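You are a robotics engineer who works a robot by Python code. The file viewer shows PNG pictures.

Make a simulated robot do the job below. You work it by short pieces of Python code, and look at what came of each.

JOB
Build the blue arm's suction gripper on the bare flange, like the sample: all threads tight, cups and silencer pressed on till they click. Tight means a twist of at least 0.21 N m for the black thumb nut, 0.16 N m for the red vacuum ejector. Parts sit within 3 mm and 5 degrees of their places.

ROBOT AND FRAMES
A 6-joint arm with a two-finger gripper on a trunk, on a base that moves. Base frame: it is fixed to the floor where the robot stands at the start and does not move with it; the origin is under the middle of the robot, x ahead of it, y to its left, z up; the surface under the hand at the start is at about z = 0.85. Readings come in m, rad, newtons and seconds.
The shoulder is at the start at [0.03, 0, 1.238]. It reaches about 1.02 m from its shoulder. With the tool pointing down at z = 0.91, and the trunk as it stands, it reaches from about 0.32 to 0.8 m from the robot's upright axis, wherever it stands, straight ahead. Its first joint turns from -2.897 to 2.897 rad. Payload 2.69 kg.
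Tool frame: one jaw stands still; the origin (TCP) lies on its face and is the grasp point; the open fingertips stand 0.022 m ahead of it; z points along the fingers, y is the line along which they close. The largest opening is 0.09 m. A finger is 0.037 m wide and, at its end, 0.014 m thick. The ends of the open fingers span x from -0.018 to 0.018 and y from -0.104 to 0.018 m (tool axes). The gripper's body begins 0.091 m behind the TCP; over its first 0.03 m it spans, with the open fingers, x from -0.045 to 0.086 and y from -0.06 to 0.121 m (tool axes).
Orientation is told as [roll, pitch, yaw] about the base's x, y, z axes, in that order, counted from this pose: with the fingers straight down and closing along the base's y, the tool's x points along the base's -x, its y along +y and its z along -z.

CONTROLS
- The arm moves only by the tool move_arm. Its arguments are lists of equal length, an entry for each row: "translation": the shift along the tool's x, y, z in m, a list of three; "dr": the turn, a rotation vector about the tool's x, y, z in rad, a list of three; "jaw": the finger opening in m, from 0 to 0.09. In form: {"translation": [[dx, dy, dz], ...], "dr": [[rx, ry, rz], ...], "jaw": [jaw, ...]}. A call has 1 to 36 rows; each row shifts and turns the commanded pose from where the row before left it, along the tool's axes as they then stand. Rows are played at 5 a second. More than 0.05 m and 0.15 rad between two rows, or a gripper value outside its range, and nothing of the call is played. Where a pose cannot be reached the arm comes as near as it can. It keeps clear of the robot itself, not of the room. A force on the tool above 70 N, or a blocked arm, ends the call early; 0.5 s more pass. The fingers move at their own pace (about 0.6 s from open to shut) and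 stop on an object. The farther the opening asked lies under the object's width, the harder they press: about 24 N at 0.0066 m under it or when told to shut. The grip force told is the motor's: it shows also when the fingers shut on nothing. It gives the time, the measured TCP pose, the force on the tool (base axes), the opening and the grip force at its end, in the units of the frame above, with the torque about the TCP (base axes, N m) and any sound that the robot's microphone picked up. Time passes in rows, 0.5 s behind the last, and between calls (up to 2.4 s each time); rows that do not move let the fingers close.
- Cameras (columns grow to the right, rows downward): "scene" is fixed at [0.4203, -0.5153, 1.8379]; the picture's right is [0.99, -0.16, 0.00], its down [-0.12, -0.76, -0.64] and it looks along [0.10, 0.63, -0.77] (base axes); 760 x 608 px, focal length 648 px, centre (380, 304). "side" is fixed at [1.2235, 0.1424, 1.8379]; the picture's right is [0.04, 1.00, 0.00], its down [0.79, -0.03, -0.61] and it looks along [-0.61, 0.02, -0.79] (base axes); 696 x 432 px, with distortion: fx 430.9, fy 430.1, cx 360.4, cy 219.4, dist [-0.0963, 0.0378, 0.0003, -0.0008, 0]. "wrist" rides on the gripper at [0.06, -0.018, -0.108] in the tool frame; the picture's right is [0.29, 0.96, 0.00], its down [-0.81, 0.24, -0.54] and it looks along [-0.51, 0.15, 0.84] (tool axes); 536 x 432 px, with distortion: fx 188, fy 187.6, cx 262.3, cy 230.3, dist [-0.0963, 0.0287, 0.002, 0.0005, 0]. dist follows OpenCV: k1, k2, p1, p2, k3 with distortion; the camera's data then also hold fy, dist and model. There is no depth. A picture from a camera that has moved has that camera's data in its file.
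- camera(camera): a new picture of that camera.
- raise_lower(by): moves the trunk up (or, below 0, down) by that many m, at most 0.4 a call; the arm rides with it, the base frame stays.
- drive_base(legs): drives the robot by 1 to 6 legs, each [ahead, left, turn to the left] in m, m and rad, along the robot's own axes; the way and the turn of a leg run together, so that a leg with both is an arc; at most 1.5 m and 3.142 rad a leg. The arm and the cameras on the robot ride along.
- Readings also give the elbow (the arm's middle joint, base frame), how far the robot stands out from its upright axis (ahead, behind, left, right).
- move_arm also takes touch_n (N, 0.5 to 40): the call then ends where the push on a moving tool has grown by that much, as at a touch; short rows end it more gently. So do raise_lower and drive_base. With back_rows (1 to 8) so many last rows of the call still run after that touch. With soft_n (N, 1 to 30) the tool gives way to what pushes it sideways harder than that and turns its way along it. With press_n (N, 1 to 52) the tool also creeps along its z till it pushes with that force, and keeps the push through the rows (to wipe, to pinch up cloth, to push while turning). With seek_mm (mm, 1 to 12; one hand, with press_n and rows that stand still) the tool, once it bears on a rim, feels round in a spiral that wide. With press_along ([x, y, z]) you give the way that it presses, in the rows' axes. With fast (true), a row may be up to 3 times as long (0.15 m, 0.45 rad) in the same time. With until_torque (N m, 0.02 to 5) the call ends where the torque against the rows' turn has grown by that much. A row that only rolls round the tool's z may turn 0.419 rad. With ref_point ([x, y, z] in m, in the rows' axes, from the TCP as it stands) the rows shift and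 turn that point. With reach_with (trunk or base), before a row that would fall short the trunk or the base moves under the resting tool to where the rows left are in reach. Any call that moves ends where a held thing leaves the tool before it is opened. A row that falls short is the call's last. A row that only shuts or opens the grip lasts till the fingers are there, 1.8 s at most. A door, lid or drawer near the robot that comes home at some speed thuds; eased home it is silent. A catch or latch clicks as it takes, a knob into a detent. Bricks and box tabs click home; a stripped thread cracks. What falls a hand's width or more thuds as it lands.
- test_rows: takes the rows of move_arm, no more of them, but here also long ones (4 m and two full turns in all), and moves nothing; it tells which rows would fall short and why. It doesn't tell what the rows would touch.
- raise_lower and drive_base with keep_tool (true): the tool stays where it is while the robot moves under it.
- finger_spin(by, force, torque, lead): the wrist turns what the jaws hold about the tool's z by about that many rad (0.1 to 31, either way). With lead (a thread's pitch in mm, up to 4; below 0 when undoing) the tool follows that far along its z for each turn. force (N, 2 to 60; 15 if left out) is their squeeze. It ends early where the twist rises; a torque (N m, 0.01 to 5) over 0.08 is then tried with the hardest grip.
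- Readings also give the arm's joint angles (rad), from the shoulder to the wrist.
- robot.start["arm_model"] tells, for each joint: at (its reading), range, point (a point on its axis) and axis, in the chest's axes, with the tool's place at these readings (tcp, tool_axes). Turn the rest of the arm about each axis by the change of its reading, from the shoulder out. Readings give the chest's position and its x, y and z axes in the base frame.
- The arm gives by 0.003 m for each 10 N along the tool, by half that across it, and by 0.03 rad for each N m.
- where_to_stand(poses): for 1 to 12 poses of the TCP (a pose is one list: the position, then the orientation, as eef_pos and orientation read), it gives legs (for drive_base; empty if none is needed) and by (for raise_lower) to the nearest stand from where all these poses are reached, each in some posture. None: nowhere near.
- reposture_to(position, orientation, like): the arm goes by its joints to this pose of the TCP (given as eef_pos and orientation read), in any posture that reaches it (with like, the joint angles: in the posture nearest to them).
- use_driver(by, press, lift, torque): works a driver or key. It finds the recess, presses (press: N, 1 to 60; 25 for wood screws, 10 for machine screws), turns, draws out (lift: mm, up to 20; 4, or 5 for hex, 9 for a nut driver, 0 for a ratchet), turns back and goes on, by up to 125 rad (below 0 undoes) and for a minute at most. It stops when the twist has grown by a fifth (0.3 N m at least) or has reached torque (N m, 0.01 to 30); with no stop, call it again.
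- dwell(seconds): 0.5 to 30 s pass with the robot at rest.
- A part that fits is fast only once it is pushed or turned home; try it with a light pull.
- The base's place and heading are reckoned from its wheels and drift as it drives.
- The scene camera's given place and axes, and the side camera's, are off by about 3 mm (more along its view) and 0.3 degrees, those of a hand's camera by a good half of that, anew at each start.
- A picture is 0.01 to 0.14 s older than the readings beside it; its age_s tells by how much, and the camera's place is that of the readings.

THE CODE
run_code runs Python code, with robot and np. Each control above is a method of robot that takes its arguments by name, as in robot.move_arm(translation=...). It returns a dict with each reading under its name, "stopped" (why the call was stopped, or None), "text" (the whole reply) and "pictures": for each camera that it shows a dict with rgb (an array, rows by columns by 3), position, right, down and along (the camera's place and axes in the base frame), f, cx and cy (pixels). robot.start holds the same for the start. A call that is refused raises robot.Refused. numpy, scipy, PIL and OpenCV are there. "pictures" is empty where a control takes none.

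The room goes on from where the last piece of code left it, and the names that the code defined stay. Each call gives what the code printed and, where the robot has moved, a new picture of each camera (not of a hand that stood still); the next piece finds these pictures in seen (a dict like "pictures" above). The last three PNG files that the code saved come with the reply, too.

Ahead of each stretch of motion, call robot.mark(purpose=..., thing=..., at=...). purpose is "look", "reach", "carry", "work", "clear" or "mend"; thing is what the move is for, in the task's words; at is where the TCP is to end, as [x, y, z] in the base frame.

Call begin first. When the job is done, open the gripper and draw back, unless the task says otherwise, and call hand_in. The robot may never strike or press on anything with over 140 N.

Request:
begin()

```text
The code runs in /workdir/runs/start0.
time: 0.0
eef_pos: [0.4554, 0.3115, 1.2218]
orientation: [-0.001, 0.0, -0.001]
wrist_force: [0.0, 0.2, 0.3]
wrist_torque: [0.06, 0.0, -0.02]
opening: 0.09
grasp_force: 0.1
joint angles: [-0.632, 0.349, 0.0, 1.721, 0.0, 1.072, 0.632]
elbow: [0.1724, 0.1012, 1.6075]
trunk travel left (down, up): [-0.307, 0.233]
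robot x, y, heading: [0.0002, -0.0005, -0.002]
stands out: [0.515, 0.27, 0.433, 0.27]
chest position: [0.003, 0.0016, 1.2376]
chest axes: [[1.0, 0.0, -0.0024], [0.0, 1.0, -0.0014], [0.0024, 0.0014, 1.0]]
at 0 s; pictures: scene, wrist, side
```

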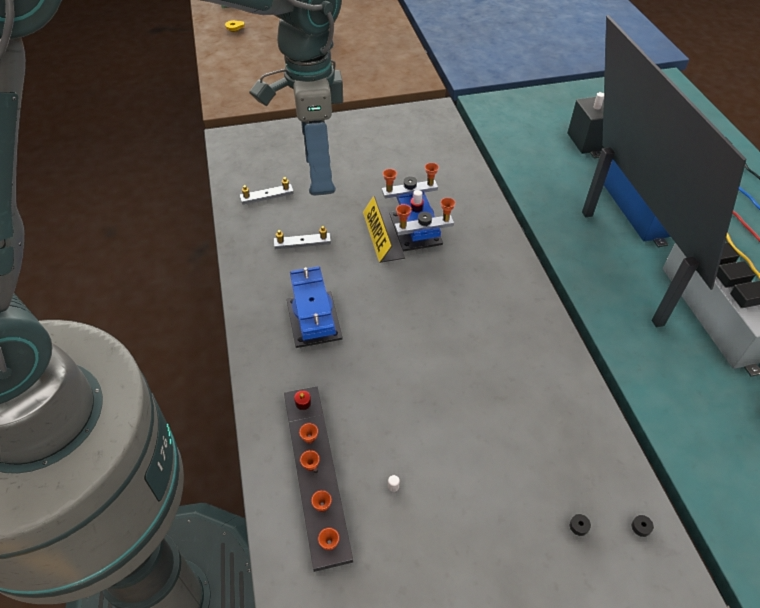

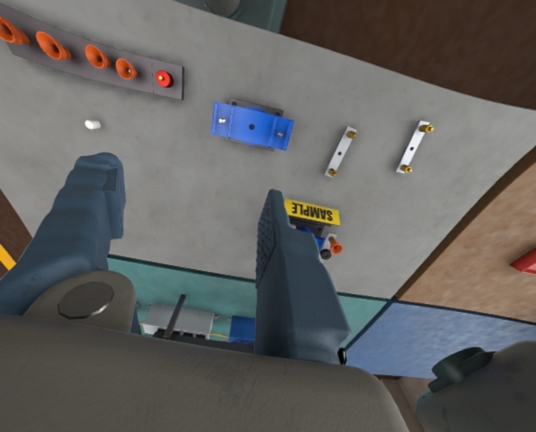

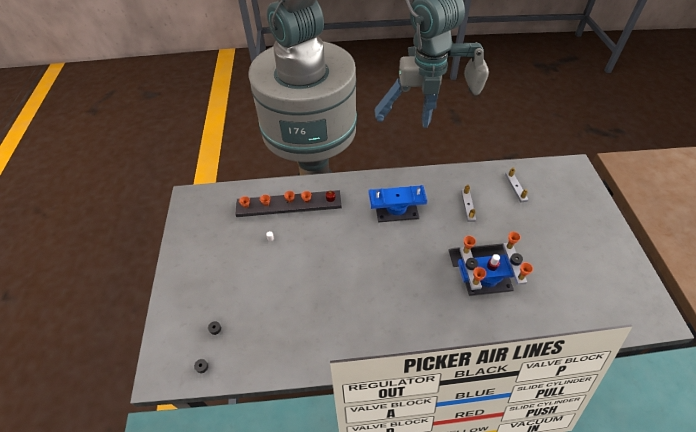

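```python
import cv2, json
from PIL import Image
st=robot.start
print(st.keys())
for k,v in st.items():
    if k not in('pictures',): print(k, v)
for n,p in st['pictures'].items():
    print(n,{k:(v if k!='rgb' else v.shape) for k,v in p.items()})
def crop(p,x0,y0,x1,y1,s,name):
    im=p['rgb'][y0:y1,x0:x1]
    im=cv2.resize(im,None,fx=s,fy=s,interpolation=cv2.INTER_CUBIC)
    Image.fromarray(im).save(name)
P=st['pictures']
crop(P['scene'],350,150,470,275,8,'a.png')
crop(P['side'],435,220,545,305,9,'b.png')
crop(P['scene'],230,165,360,355,6,'c.png')
```

```text
dict_keys(['stopped', 'text', 'time', 'eef_pos', 'orientation', 'wrist_force', 'wrist_torque', 'opening', 'grasp_force', 'joint angles', 'elbow', 'trunk travel left (down, up)', 'robot x, y, heading', 'stands out', 'chest position', 'chest axes', 'pictures', 'arm_model'])
stopped None
text time: 0.0
eef_pos: [0.4554, 0.3115, 1.2218]
orientation: [-0.001, 0.0, -0.001]
wrist_force: [0.0, 0.2, 0.3]
wrist_torque: [0.06, 0.0, -0.02]
opening: 0.09
grasp_force: 0.1
joint angles: [-0.632, 0.349, 0.0, 1.721, 0.0, 1.072, 0.632]
elbow: [0.1724, 0.1012, 1.6075]
trunk travel left (down, up): [-0.307, 0.233]
robot x, y, heading: [0.0002, -0.0005, -0.002]
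stands out: [0.515, 0.27, 0.433, 0.27]
chest position: [0.003, 0.0016, 1.2376]
chest axes: [[1.0, 0.0, -0.0024], [0.0, 1.0, -0.0014], [0.0024, 0.0014, 1.0]]
time 0.0
eef_pos [0.4554, 0.3115, 1.2218]
orientation [-0.001, 0.0, -0.001]
wrist_force [0.0, 0.2, 0.3]
wrist_torque [0.06, 0.0, -0.02]
opening 0.09
grasp_force 0.1
joint angles [-0.632, 0.349, 0.0, 1.721, 0.0, 1.072, 0.632]
elbow [0.1724, 0.1012, 1.6075]
trunk travel left (down, up) [-0.307, 0.233]
robot x, y, heading [0.0002, -0.0005, -0.002]
stands out [0.515, 0.27, 0.433, 0.27]
chest position [0.003, 0.0016, 1.2376]
chest axes [[1.0, 0.0, -0.0024], [0.0, 1.0, -0.0014], [0.0024, 0.0014, 1.0]]
arm_model {'at': [-0.63216, 0.34889, 0.0, 1.72072, -0.00052, 1.07076, 0.63251], 'range': [[-2.86234, 2.86234], [-1.46608, 2.05949], [0.0, 0.0], [0.03491, 2.56563], [-2.86234, 2.86234], [-2.00713, 2.00713], [-3.00197, 3.00197]], 'point': [[0.0275, -0.0015, -0.1724], [0.0271, -0.0018, 0.0007], [0.0604, 0.0227, 0.1152], [0.1681, 0.1016, 0.3689], [0.2683, 0.175, 0.3466], [0.4489, 0.3073, 0.2254], [0.4492, 0.3074, 0.1554]], 'axis': [[0.0024, 0.0014, -1.0], [-0.5909, 0.8068, -0.0003], [0.0, 0.0, 0.0], [-0.5909, 0.8068, -0.0003], [0.7096, 0.5195, -0.476], [-0.5911, 0.8066, -0.0008], [0.0036, 0.0017, -1.0]], 'slides': [False, False, False, False, False, False, False], 'tcp': [0.4498, 0.3077, -0.0126], 'tool_axes': [[-1.0, 0.0001, -0.0036], [0.0001, 1.0, 0.0017], [0.0036, 0.0017, -1.0]]}
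scene {'position': array([ 0.4203, -0.5153,  1.8379]), 'right': array([ 0.9868, -0.1617,  0.    ]), 'down': array([-0.1242, -0.7579, -0.6404]), 'along': array([ 0.1036,  0.632 , -0.768 ]), 'f': 648.0, 'cx': 380.0, 'cy': 304.0, 'age_s': 0.086, 'rgb': (608, 760, 3)}
wrist {'position': array([0.3964, 0.2939, 1.3294]), 'right': array([-2.878e-01,  9.577e-01, -7.000e-04]), 'down': array([0.8095, 0.2437, 0.5342]), 'along': array([ 0.5118,  0.1532, -0.8453]), 'f': 188.0, 'cx': 262.3, 'cy': 230.3, 'fy': 187.6, 'dist': array([-0.0963,  0.0287,  0.002 ,  0.0005,  0.    ]), 'model': 'radial', 'age_s': 0.08, 'rgb': (432, 536, 3)}
side {'position': array([1.2235, 0.1424, 1.8379]), 'right': array([0.0368, 0.9993, 0.    ]), 'down': array([ 0.7885, -0.029 , -0.6144]), 'along': array([-0.614 ,  0.0226, -0.789 ]), 'f': 430.9, 'cx': 360.4, 'cy': 219.4, 'fy': 430.1, 'dist': array([-0.0963,  0.0378,  0.0003, -0.0008,  0.    ]), 'model': 'radial', 'age_s': 0.088, 'rgb': (432, 696, 3)}
at 0 s; pictures: a.png, b.png, c.png
```

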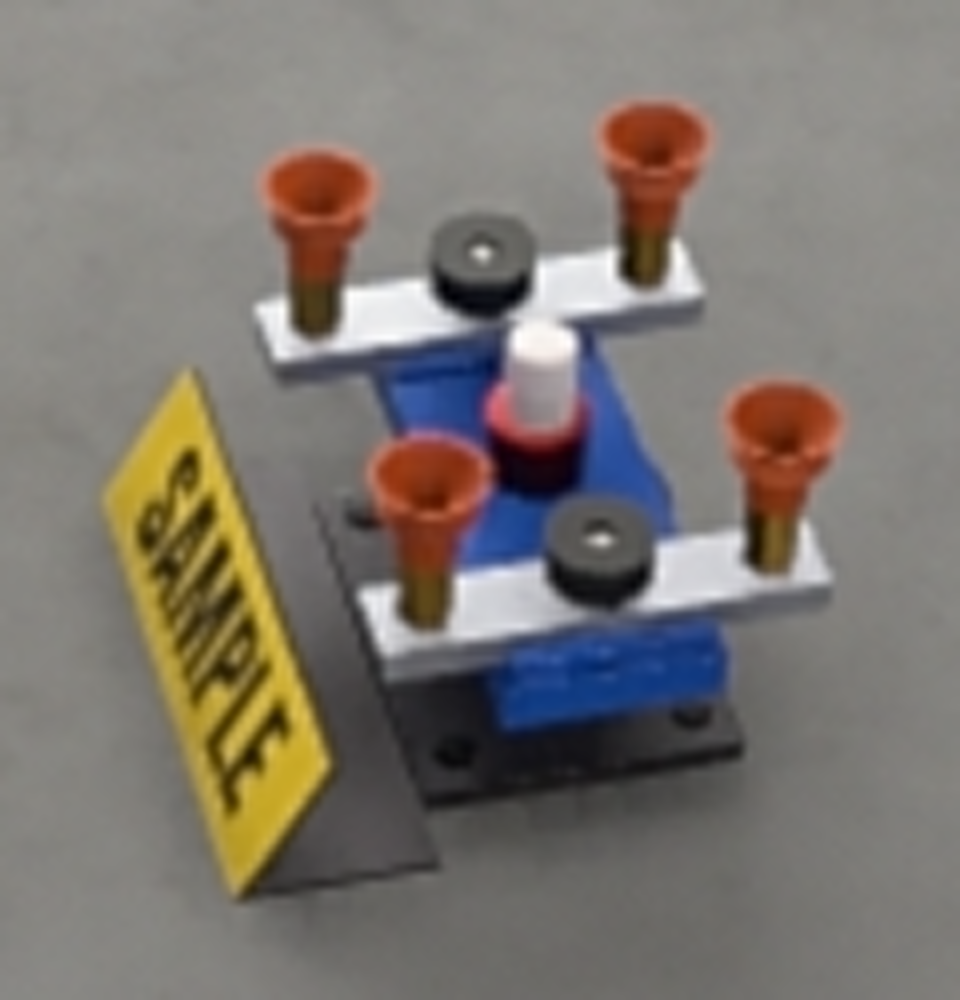

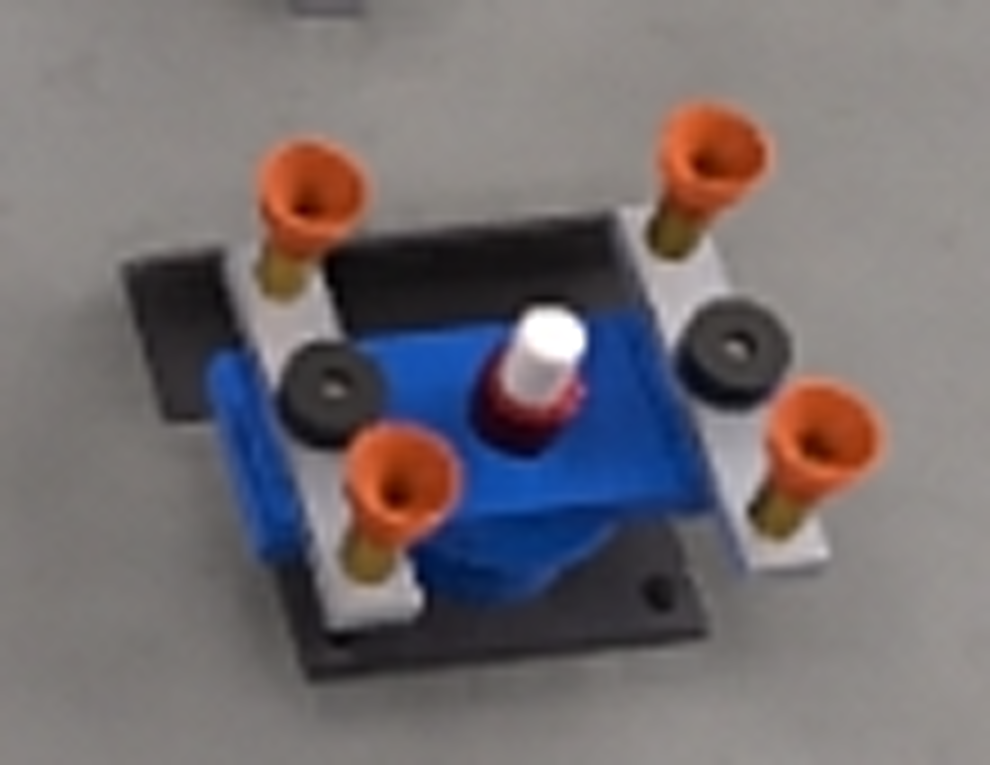

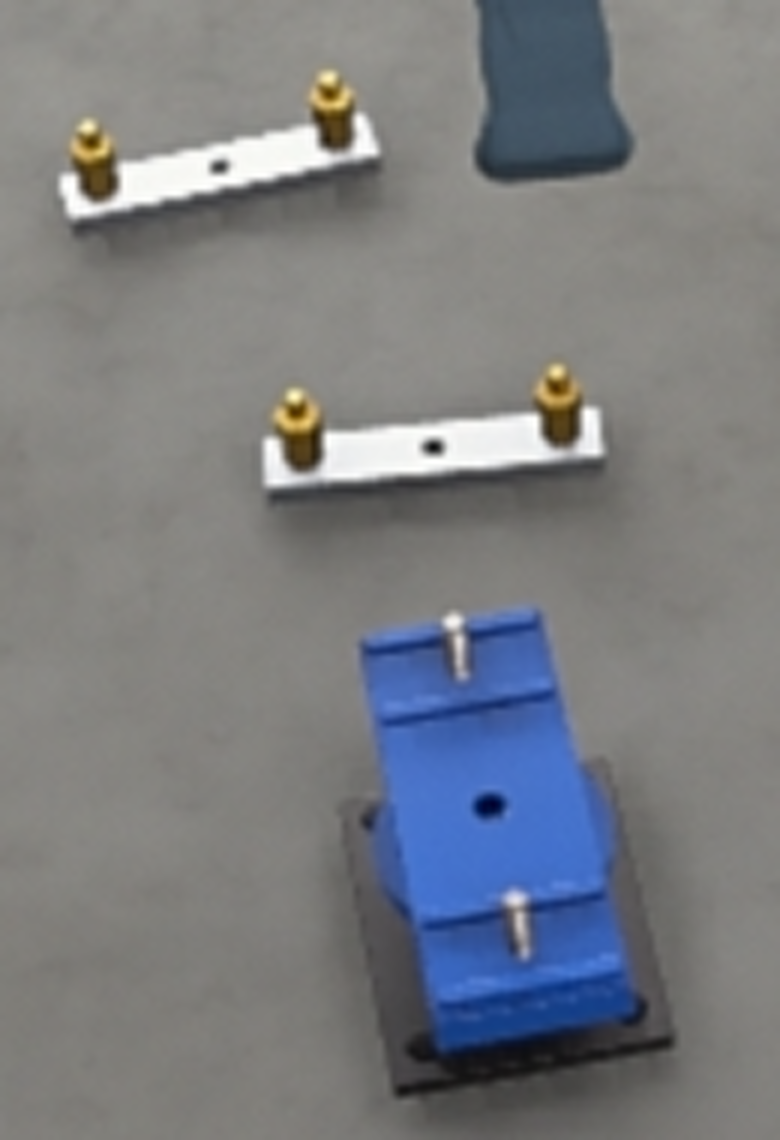

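```python
crop(P['scene'],270,375,420,585,6,'a.png')
crop(P['side'],225,175,355,250,10,'b.png')
crop(P['side'],360,160,540,235,8,'c.png')
```

```text
at 0 s; pictures: a.png, b.png, c.png
```

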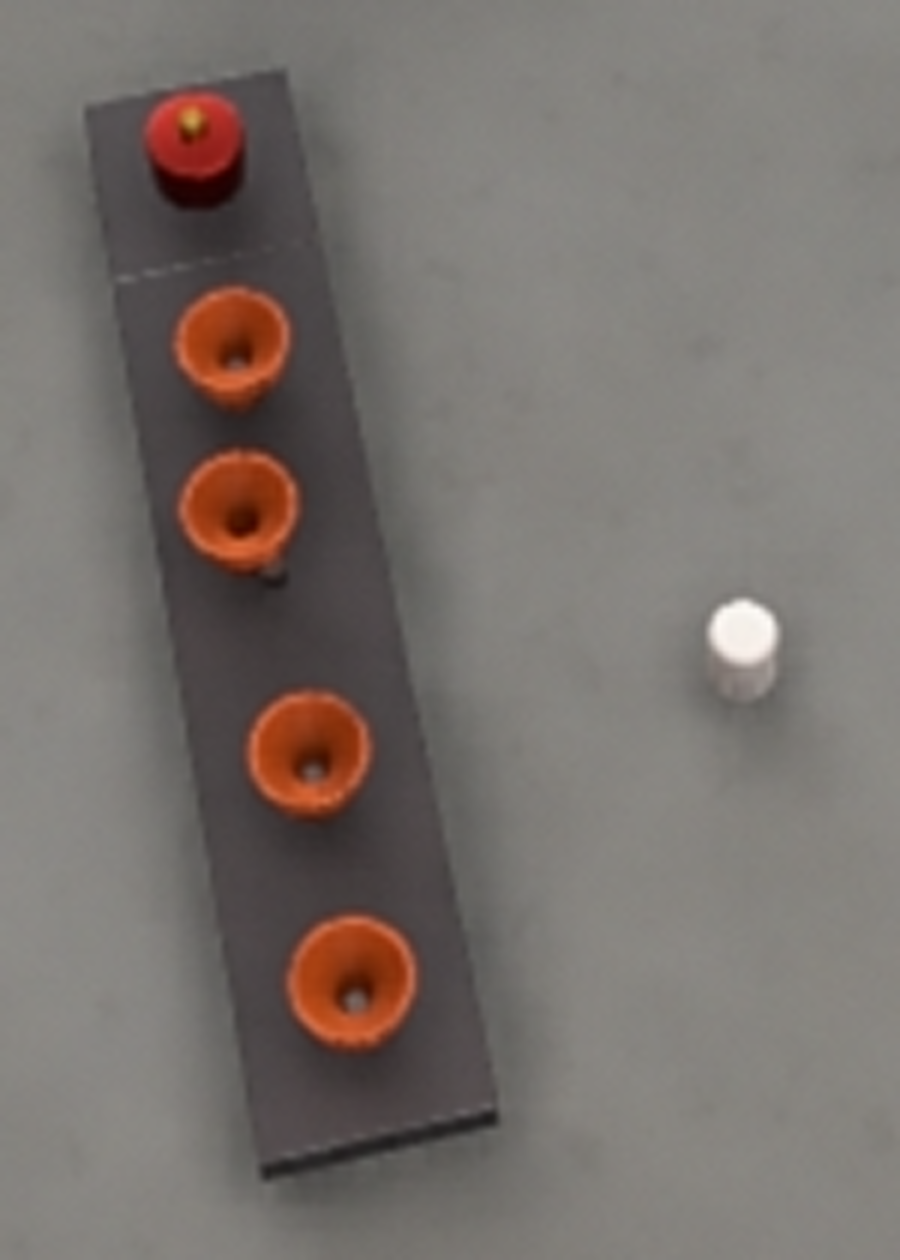

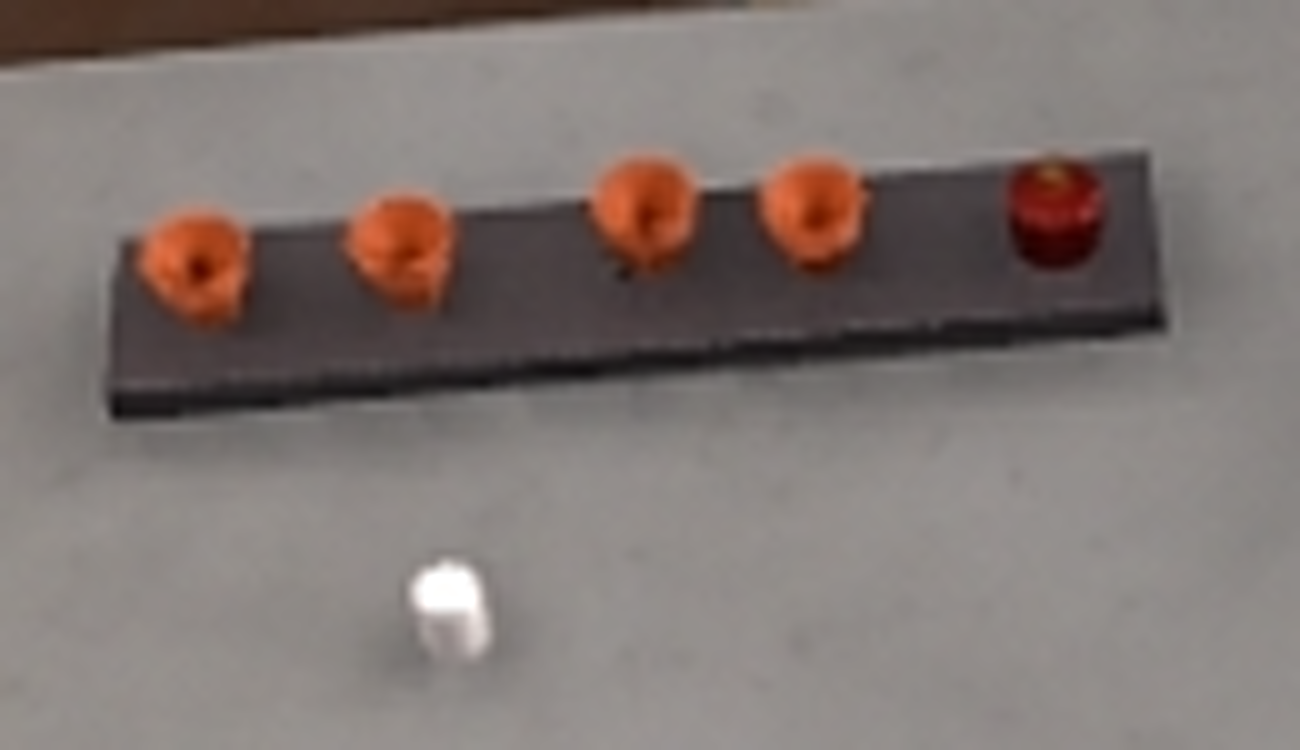

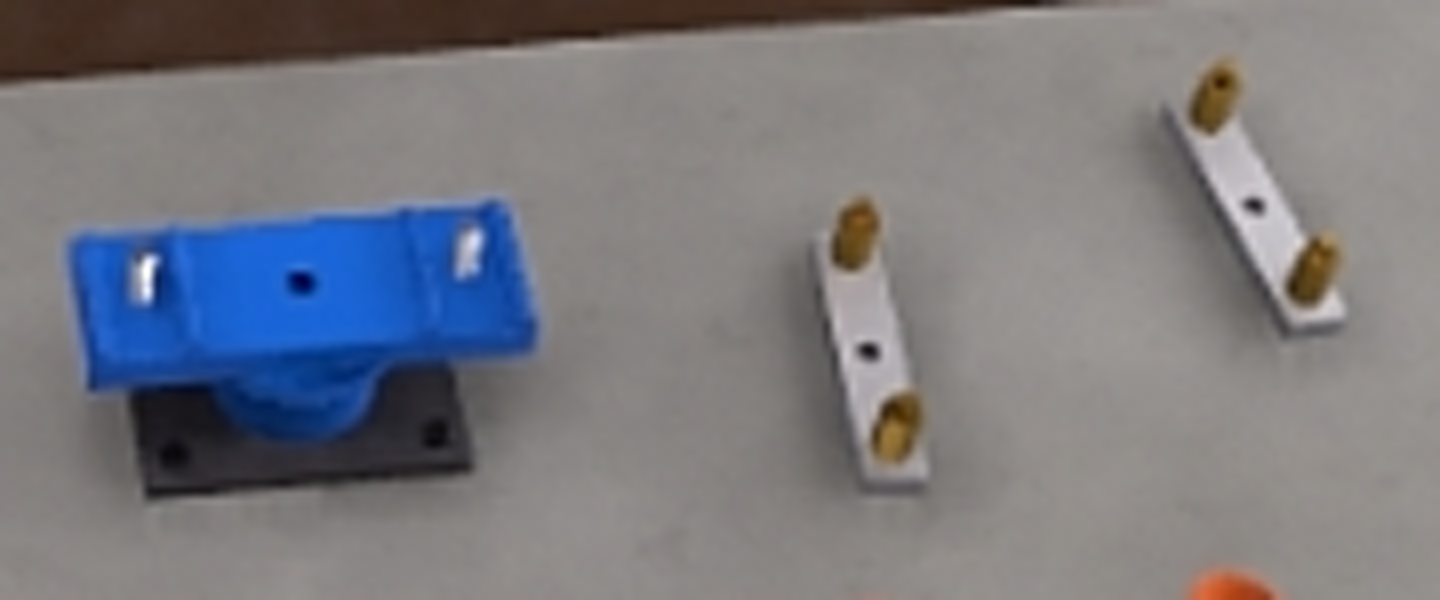

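```python
crop(P['wrist'],0,0,200,140,7,'a.png')
crop(P['wrist'],200,90,450,270,6,'b.png')
crop(P['scene'],555,500,665,550,12,'c.png')
```

```text
at 0 s; pictures: a.png, b.png, c.png
```

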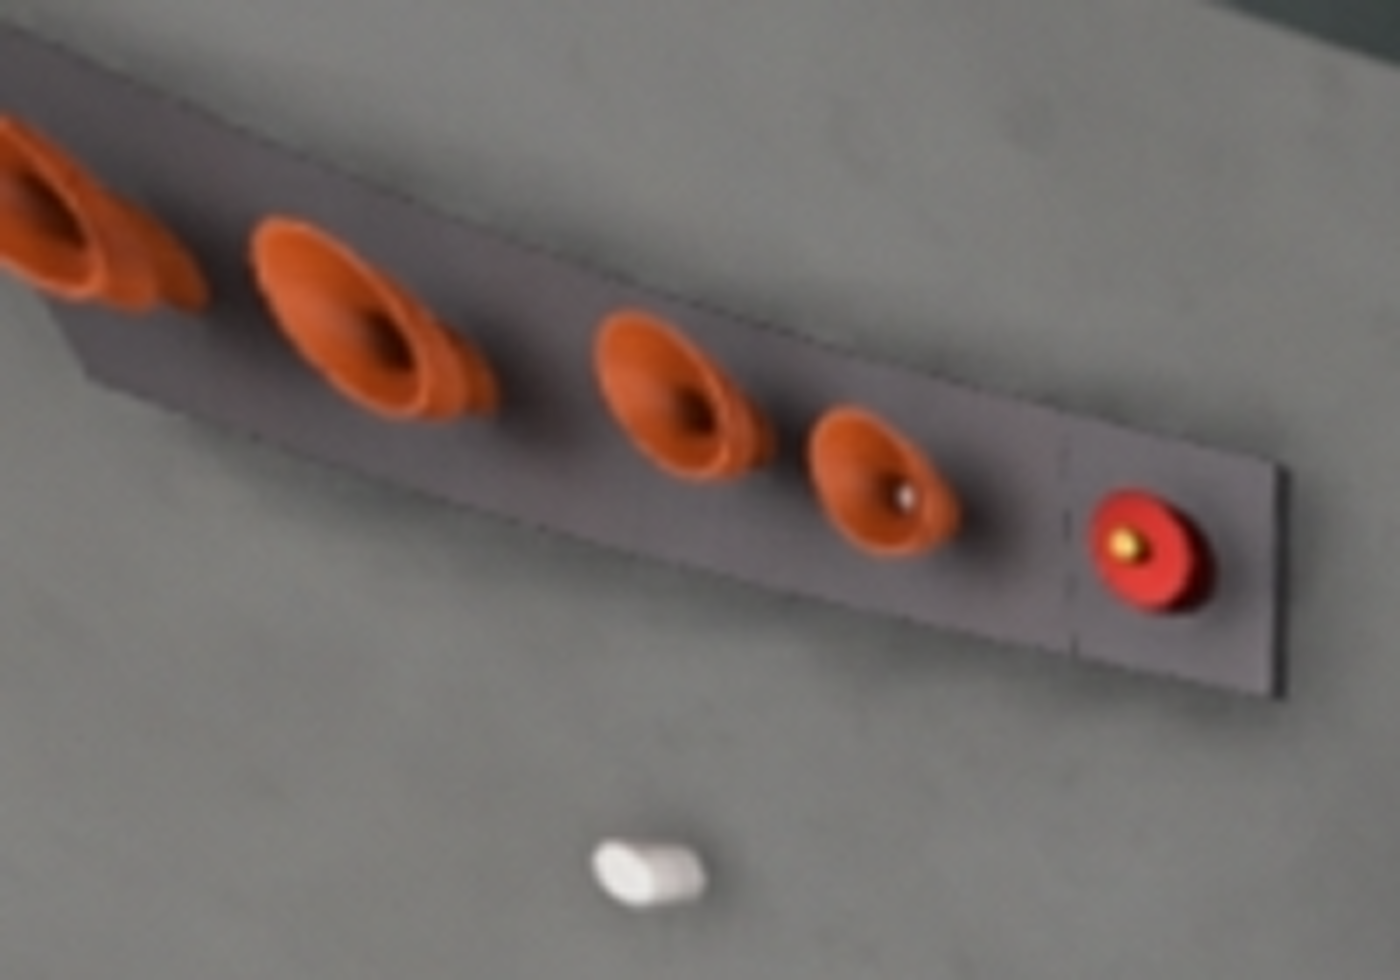

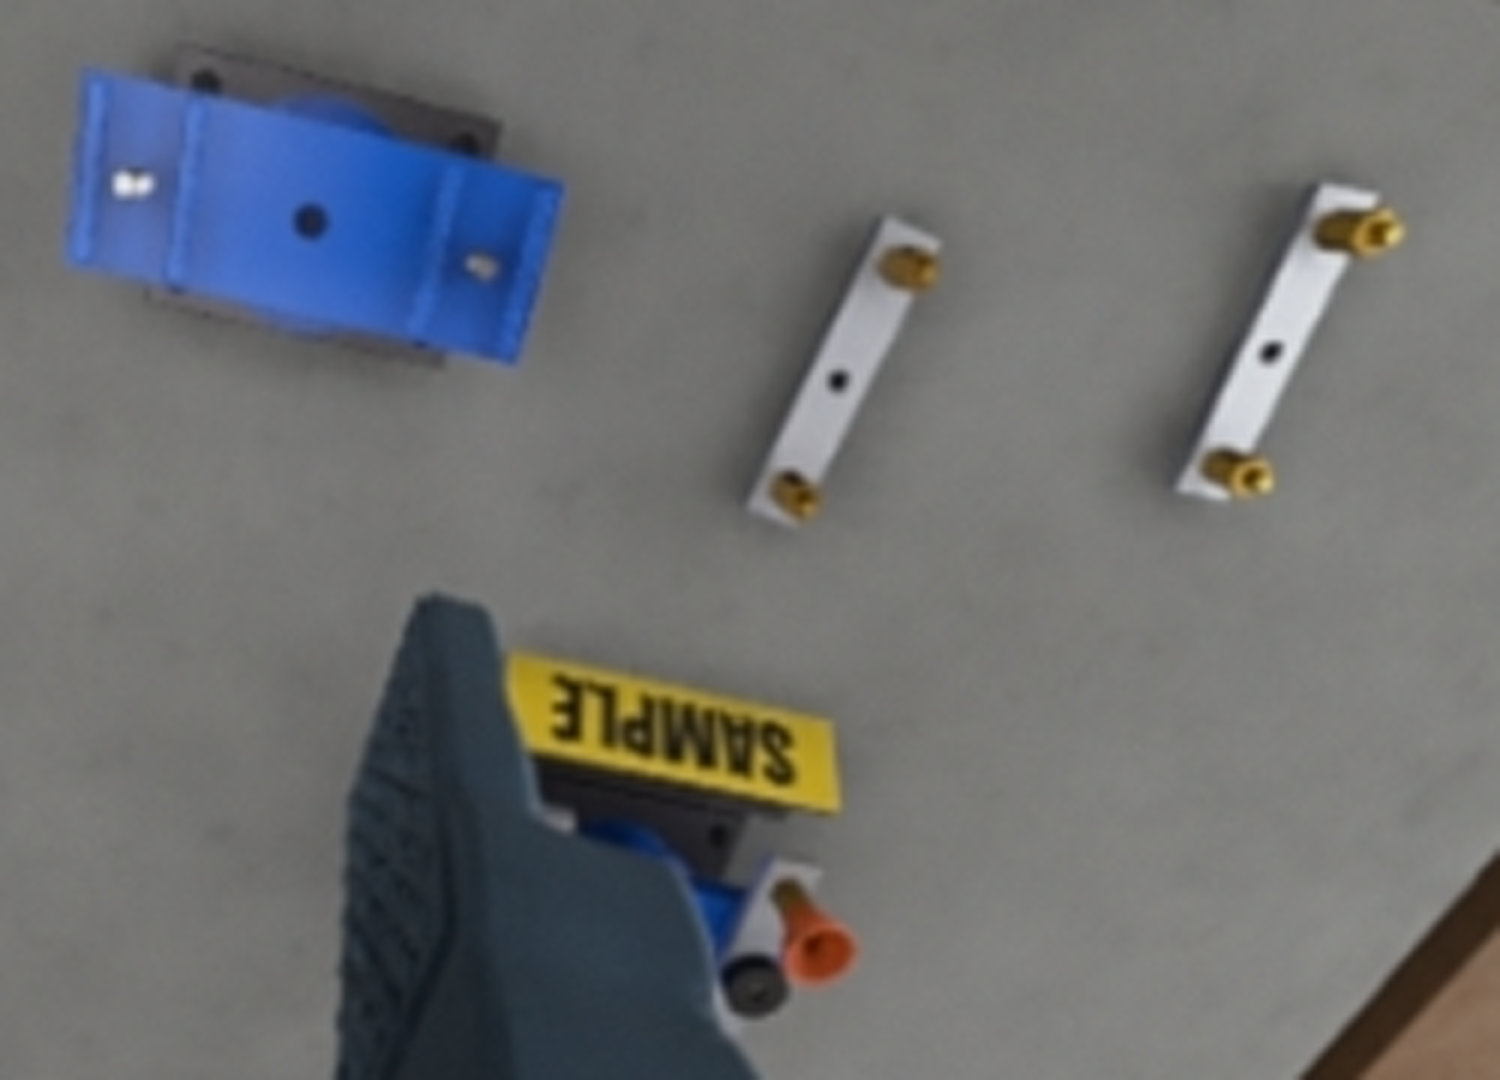

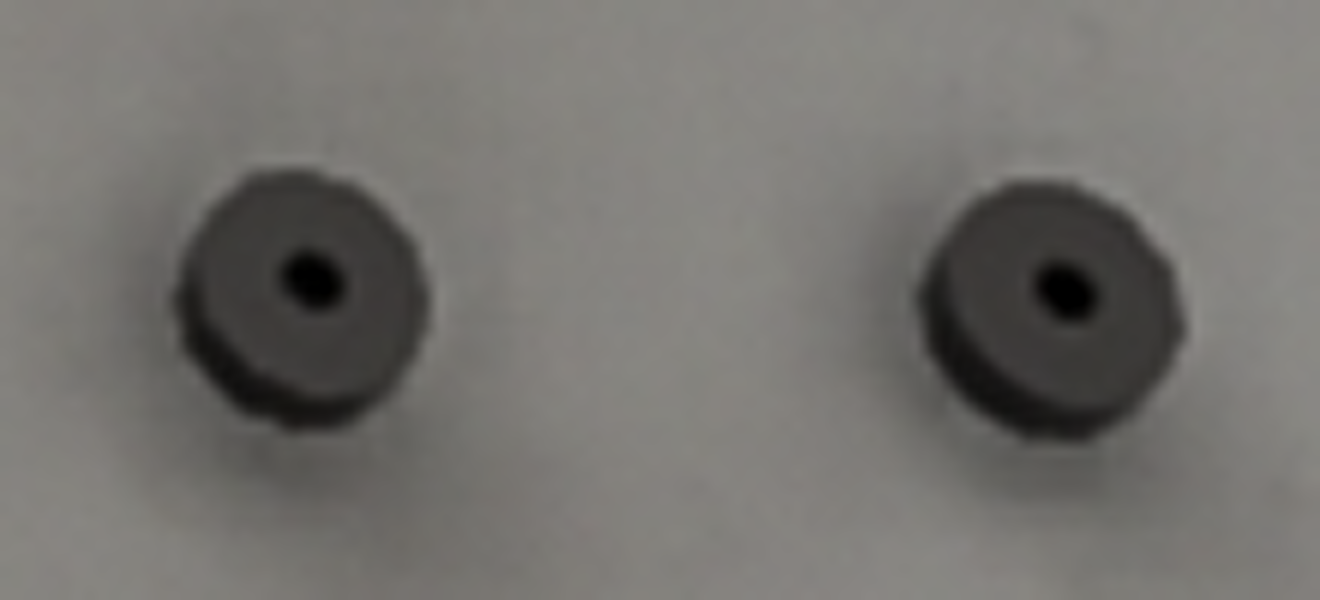

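```python
from scipy.spatial.transform import Rotation as Rot
from scipy.optimize import least_squares
np.set_printoptions(precision=4,suppress=True,linewidth=150)
def KD(p):
    K=np.array([[p['f'],0,p['cx']],[0,p.get('fy',p['f']),p['cy']],[0,0,1.]])
    D=np.array(p.get('dist',np.zeros(5)),float)
    return K,D
def camR(p):
    R=np.array([p['right'],p['down'],p['along']],float)
    U,_,Vt=np.linalg.svd(R); return U@Vt
def ray(p,uv):
    K,D=KD(p)
    n=cv2.undistortPointsIter(np.array([[uv]],float),K,D,None,None,(cv2.TERM_CRITERIA_COUNT|cv2.TERM_CRITERIA_EPS,100,1e-10))[0,0]
    d=camR(p).T@np.array([n[0],n[1],1.]); return np.array(p['position'],float),d/np.linalg.norm(d)
def proj(p,X):
    K,D=KD(p); X=np.atleast_2d(np.array(X,float))
    Xc=(X-np.array(p['position']))@camR(p).T
    x=Xc[:,0]/Xc[:,2]; y=Xc[:,1]/Xc[:,2]; r2=x*x+y*y
    k=1+D[0]*r2+D[1]*r2**2+D[4]*r2**3
    xd=x*k+2*D[2]*x*y+D[3]*(r2+2*x*x); yd=y*k+D[2]*(r2+2*y*y)+2*D[3]*x*y
    return np.c_[K[0,0]*xd+K[0,2],K[1,1]*yd+K[1,2]]
def onz(p,uv,z):
    o,d=ray(p,uv); return o+d*(z-o[2])/d[2]
def tri(obs):
    A=np.zeros((3,3));b=np.zeros(3)
    for p,uv in obs:
        o,d=ray(p,uv); M=np.eye(3)-np.outer(d,d); A+=M;b+=M@o
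    X=np.linalg.solve(A,b)
    return X,[ (proj(p,X)[0]-uv).round(2) for p,uv in obs]
def cp(x0,y0,s,u,v): return np.array([x0+(u+.5)/s-.5,y0+(v+.5)/s-.5])
S,D_,W=P['scene'],P['side'],P['wrist']
pts={
'barA':dict(scene=cp(230,165,6,433,446),side=cp(360,160,8,868,351),wrist=cp(200,90,6,838,380)),
'barB':dict(scene=cp(230,165,6,220,166),side=cp(360,160,8,1254,205),wrist=cp(200,90,6,1271,351)),
'hole':dict(scene=cp(230,165,6,489,805),side=cp(360,160,8,302,282),wrist=cp(200,90,6,311,221)),
'studP':dict(scene=cp(230,165,6,454,622),side=cp(360,160,8,472,232),wrist=cp(200,90,6,487,266)),
'studM':dict(scene=cp(230,165,6,514,900),side=cp(360,160,8,146,258),wrist=cp(200,90,6,122,183)),
'A1':dict(scene=cp(230,165,6,295,398),side=cp(360,160,8,862,207),wrist=cp(200,90,6,932,271)),
'A2':dict(scene=cp(230,165,6,557,374),side=cp(360,160,8,905,400),wrist=cp(200,90,6,810,503)),
'B1':dict(scene=cp(230,165,6,89,129),side=cp(360,160,8,1226,68),wrist=cp(200,90,6,1394,230)),
'B2':dict(scene=cp(230,165,6,329,79),side=cp(360,160,8,1326,240),wrist=cp(200,90,6,1264,479)),
'ejtip':dict(scene=cp(270,375,6,192,120),side=cp(225,175,10,1053,165),wrist=cp(0,0,7,1122,543)),
'cup1':dict(scene=cp(270,375,6,232,340),side=cp(225,175,10,813,200),wrist=cp(0,0,7,870,480)),
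'cup2':dict(scene=cp(270,375,6,239,505),side=cp(225,175,10,645,200),wrist=cp(0,0,7,663,394)),
'cup3':dict(scene=cp(270,375,6,310,750),side=cp(225,175,10,402,237),wrist=cp(0,0,7,343,320)),
'cup4':dict(scene=cp(270,375,6,352,980),side=cp(225,175,10,195,253)),
'sil':dict(scene=cp(270,375,6,743,631),side=cp(225,175,10,446,588),wrist=cp(0,0,7,623,873)),
'snutP':dict(scene=cp(350,150,8,482,252),side=cp(435,220,9,738,343),wrist=cp(200,90,6,757,990)),
'snutM':dict(scene=cp(350,150,8,600,538),side=cp(435,220,9,334,386)),
'ssil':dict(scene=cp(350,150,8,543,343),side=cp(435,220,9,552,335)),
'scup1':dict(scene=cp(350,150,8,319,187),side=cp(435,220,9,716,151),wrist=cp(200,90,6,822,950)),
'scup2':dict(scene=cp(350,150,8,655,137),side=cp(435,220,9,826,431)),
'scup3':dict(scene=cp(350,150,8,430,474),side=cp(435,220,9,313,187)),
'scup4':dict(scene=cp(350,150,8,784,421),side=cp(435,220,9,403,474)),
'fbase1':dict(scene=cp(230,165,6,675,1036),side=cp(360,160,8,146,490)),
'tray1':dict(scene=cp(270,375,6,287,70),side=cp(225,175,10,1166,305),wrist=cp(0,0,7,1273,695)),
'tray2':dict(scene=cp(270,375,6,85,107),side=cp(225,175,10,1149,152),wrist=cp(0,0,7,1275,460)),
'tray3':dict(scene=cp(270,375,6,497,1105),side=cp(225,175,10,108,397),wrist=cp(0,0,7,85,378)),
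'tray4':dict(scene=cp(270,375,6,262,1163),side=cp(225,175,10,120,240)),
}
for k,v in pts.items():
    X,r=tri([(P[c],uv) for c,uv in v.items()]); print(k,X,r)
crop(P['side'],180,310,240,385,12,'a.png')
crop(P['scene'],290,420,335,480,20,'b.png')
crop(P['side'],275,182,345,212,20,'c.png')
```

```text
barA [0.416  0.4921 0.8629] [array([0.03, 0.26]), array([-0.15, -0.07]), array([0.3 , 0.24])]
barB [0.3482 0.6577 0.8625] [array([-0.24,  0.14]), array([-0.32,  0.18]), array([0.46, 0.38])]
hole [0.42   0.2777 0.9146] [array([0.08, 0.07]), array([ 0.21, -0.03]), array([-0.21, -0.15])]
studP [0.416  0.3365 0.9355] [array([0.02, 0.43]), array([ 0.07, -0.25]), array([0.1 , 0.36])]
studM [0.4244 0.2204 0.9359] [array([0.46, 0.33]), array([-0.04, -0.3 ]), array([0.35, 0.04])]
A1 [0.3701 0.4937 0.8922] [array([-0.2,  0.2]), array([ 0.09, -0.13]), array([-0.16,  0.33])]
A2 [0.4614 0.4919 0.8902] [array([-0.32,  0.58]), array([ 0.04, -0.2 ]), array([0.06, 0.62])]
B1 [0.3029 0.6502 0.8926] [array([-0.4 ,  0.25]), array([-0.27,  0.08]), array([0.33, 0.67])]
B2 [0.3931 0.665  0.8922] [array([-0.44,  0.35]), array([-0.32,  0.15]), array([0.45, 0.67])]
ejtip [0.3836 0.0851 0.8954] [array([-0.14, -0.33]), array([0.38, 0.53]), array([-1.  , -0.94])]
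cup1 [0.3884 0.0156 0.8897] [array([0.02, 0.4 ]), array([0.69, 0.2 ]), array([-1.13, -0.6 ])]
cup2 [ 0.386  -0.0338  0.8897] [array([0.23, 0.56]), array([0.68, 0.1 ]), array([-1.16, -0.69])]
cup3 [ 0.3976 -0.1039  0.8893] [array([0.28, 0.6 ]), array([0.74, 0.18]), array([-1.87, -1.19])]
cup4 [ 0.402  -0.1647  0.892 ] [array([0.54, 0.56]), array([ 0.29, -0.26])]
sil [ 0.5131 -0.0826  0.8727] [array([0.25, 0.56]), array([0.9 , 0.23]), array([-1.2 , -0.47])]
snutP [0.6597 0.5541 0.9376] [array([-0.33,  0.2 ]), array([-0.38,  0.25]), array([0.36, 0.42])]
snutM [0.6686 0.4382 0.9384] [array([0.03, 0.03]), array([ 0.02, -0.03])]
ssil [0.6647 0.4964 0.9543] [array([0., 0.]), array([ 0., -0.])]
scup1 [0.6142 0.5516 0.9665] [array([-0.52,  0.56]), array([-0.2 ,  0.16]), array([0.33, 0.7 ])]
scup2 [0.7068 0.558  0.9678] [array([-0.06, -0.09]), array([-0.06,  0.07])]
scup3 [0.6231 0.4348 0.9694] [array([0.08, 0.1 ]), array([ 0.06, -0.08])]
scup4 [0.7148 0.4414 0.9682] [array([0.01, 0.01]), array([ 0.01, -0.01])]
fbase1 [0.4687 0.2205 0.8594] [array([0.13, 0.15]), array([ 0.09, -0.1 ])]
tray1 [0.411  0.1172 0.8638] [array([-0.42,  0.04]), array([0.51, 0.28]), array([-0.8 , -0.18])]
tray2 [0.3521 0.1127 0.8658] [array([-0.01,  0.01]), array([0.51, 0.29]), array([-0.86, -0.71])]
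tray3 [ 0.4334 -0.1907  0.8636] [array([0.75, 0.68]), array([0.8 , 0.14]), array([-2.3 , -1.57])]
tray4 [ 0.3749 -0.1962  0.8677] [array([0.45, 0.48]), array([ 0.24, -0.21])]
at 0 s; pictures: a.png, b.png, c.png
```

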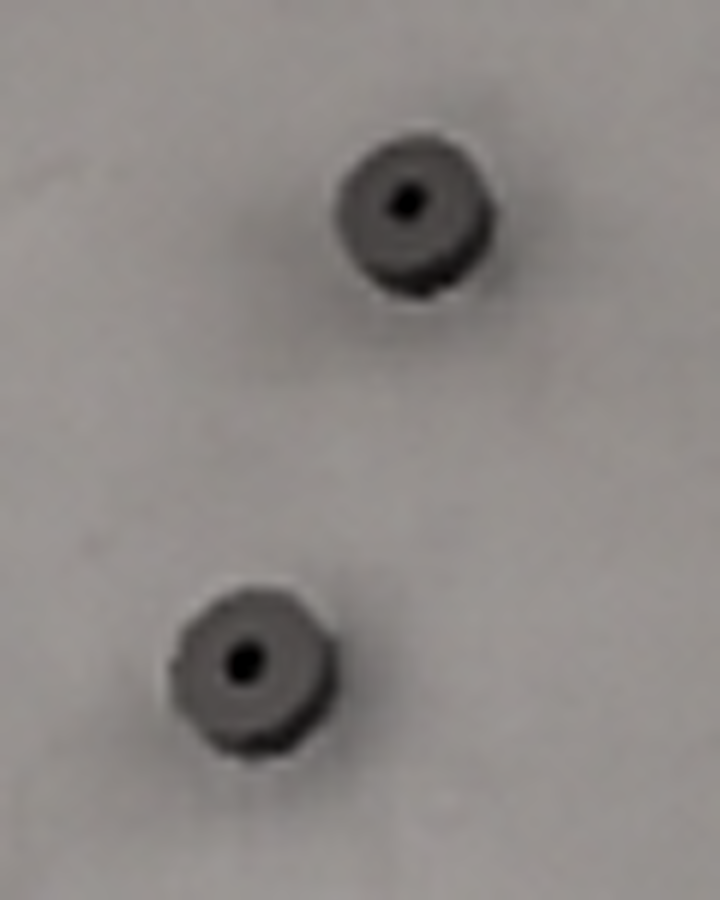

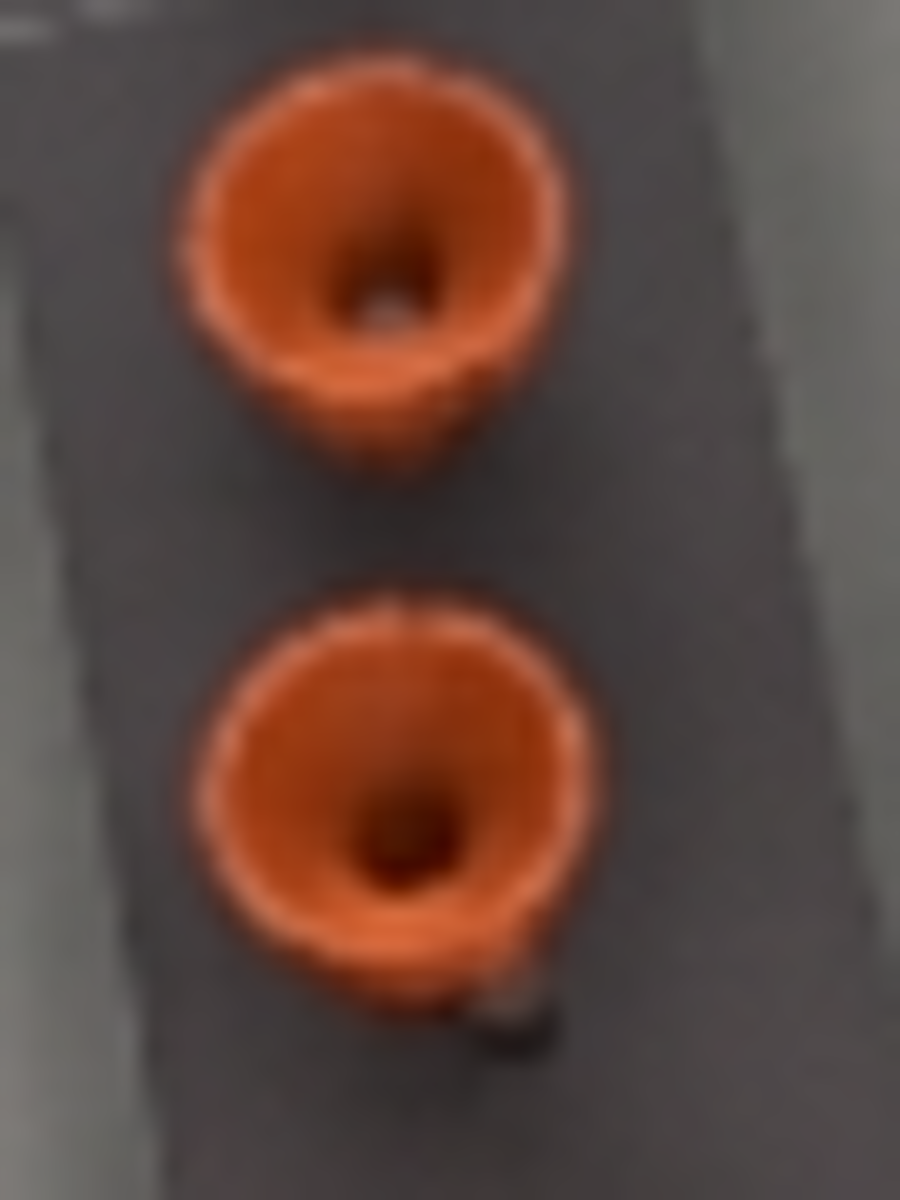

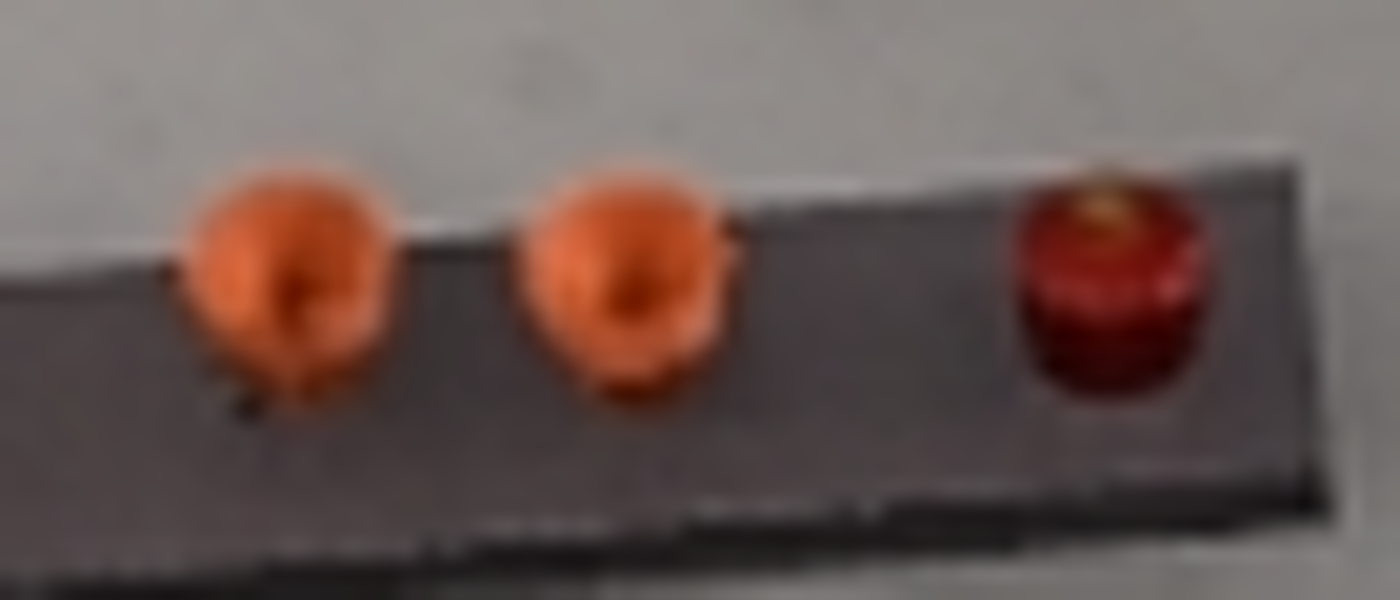

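```python
pts['nut1']=dict(scene=cp(555,500,12,313,279),side=cp(180,310,12,407,202))
pts['nut2']=dict(scene=cp(555,500,12,1066,290),side=cp(180,310,12,245,663))
for k in('nut1','nut2'):
    print(k,tri([(P[c],uv) for c,uv in pts[k].items()]))
crop(P['side'],360,0,500,140,8,'a.png')
crop(P['scene'],240,40,370,205,7,'b.png')
crop(P['wrist'],0,120,400,432,3,'c.png')
```

```text
nut1 (array([ 0.7832, -0.1957,  0.8684]), [array([1.16, 0.86]), array([ 0.71, -0.51])])
nut2 (array([ 0.8775, -0.2122,  0.8673]), [array([1.38, 0.91]), array([ 0.85, -0.59])])
at 0 s; pictures: a.png, b.png, c.png
```

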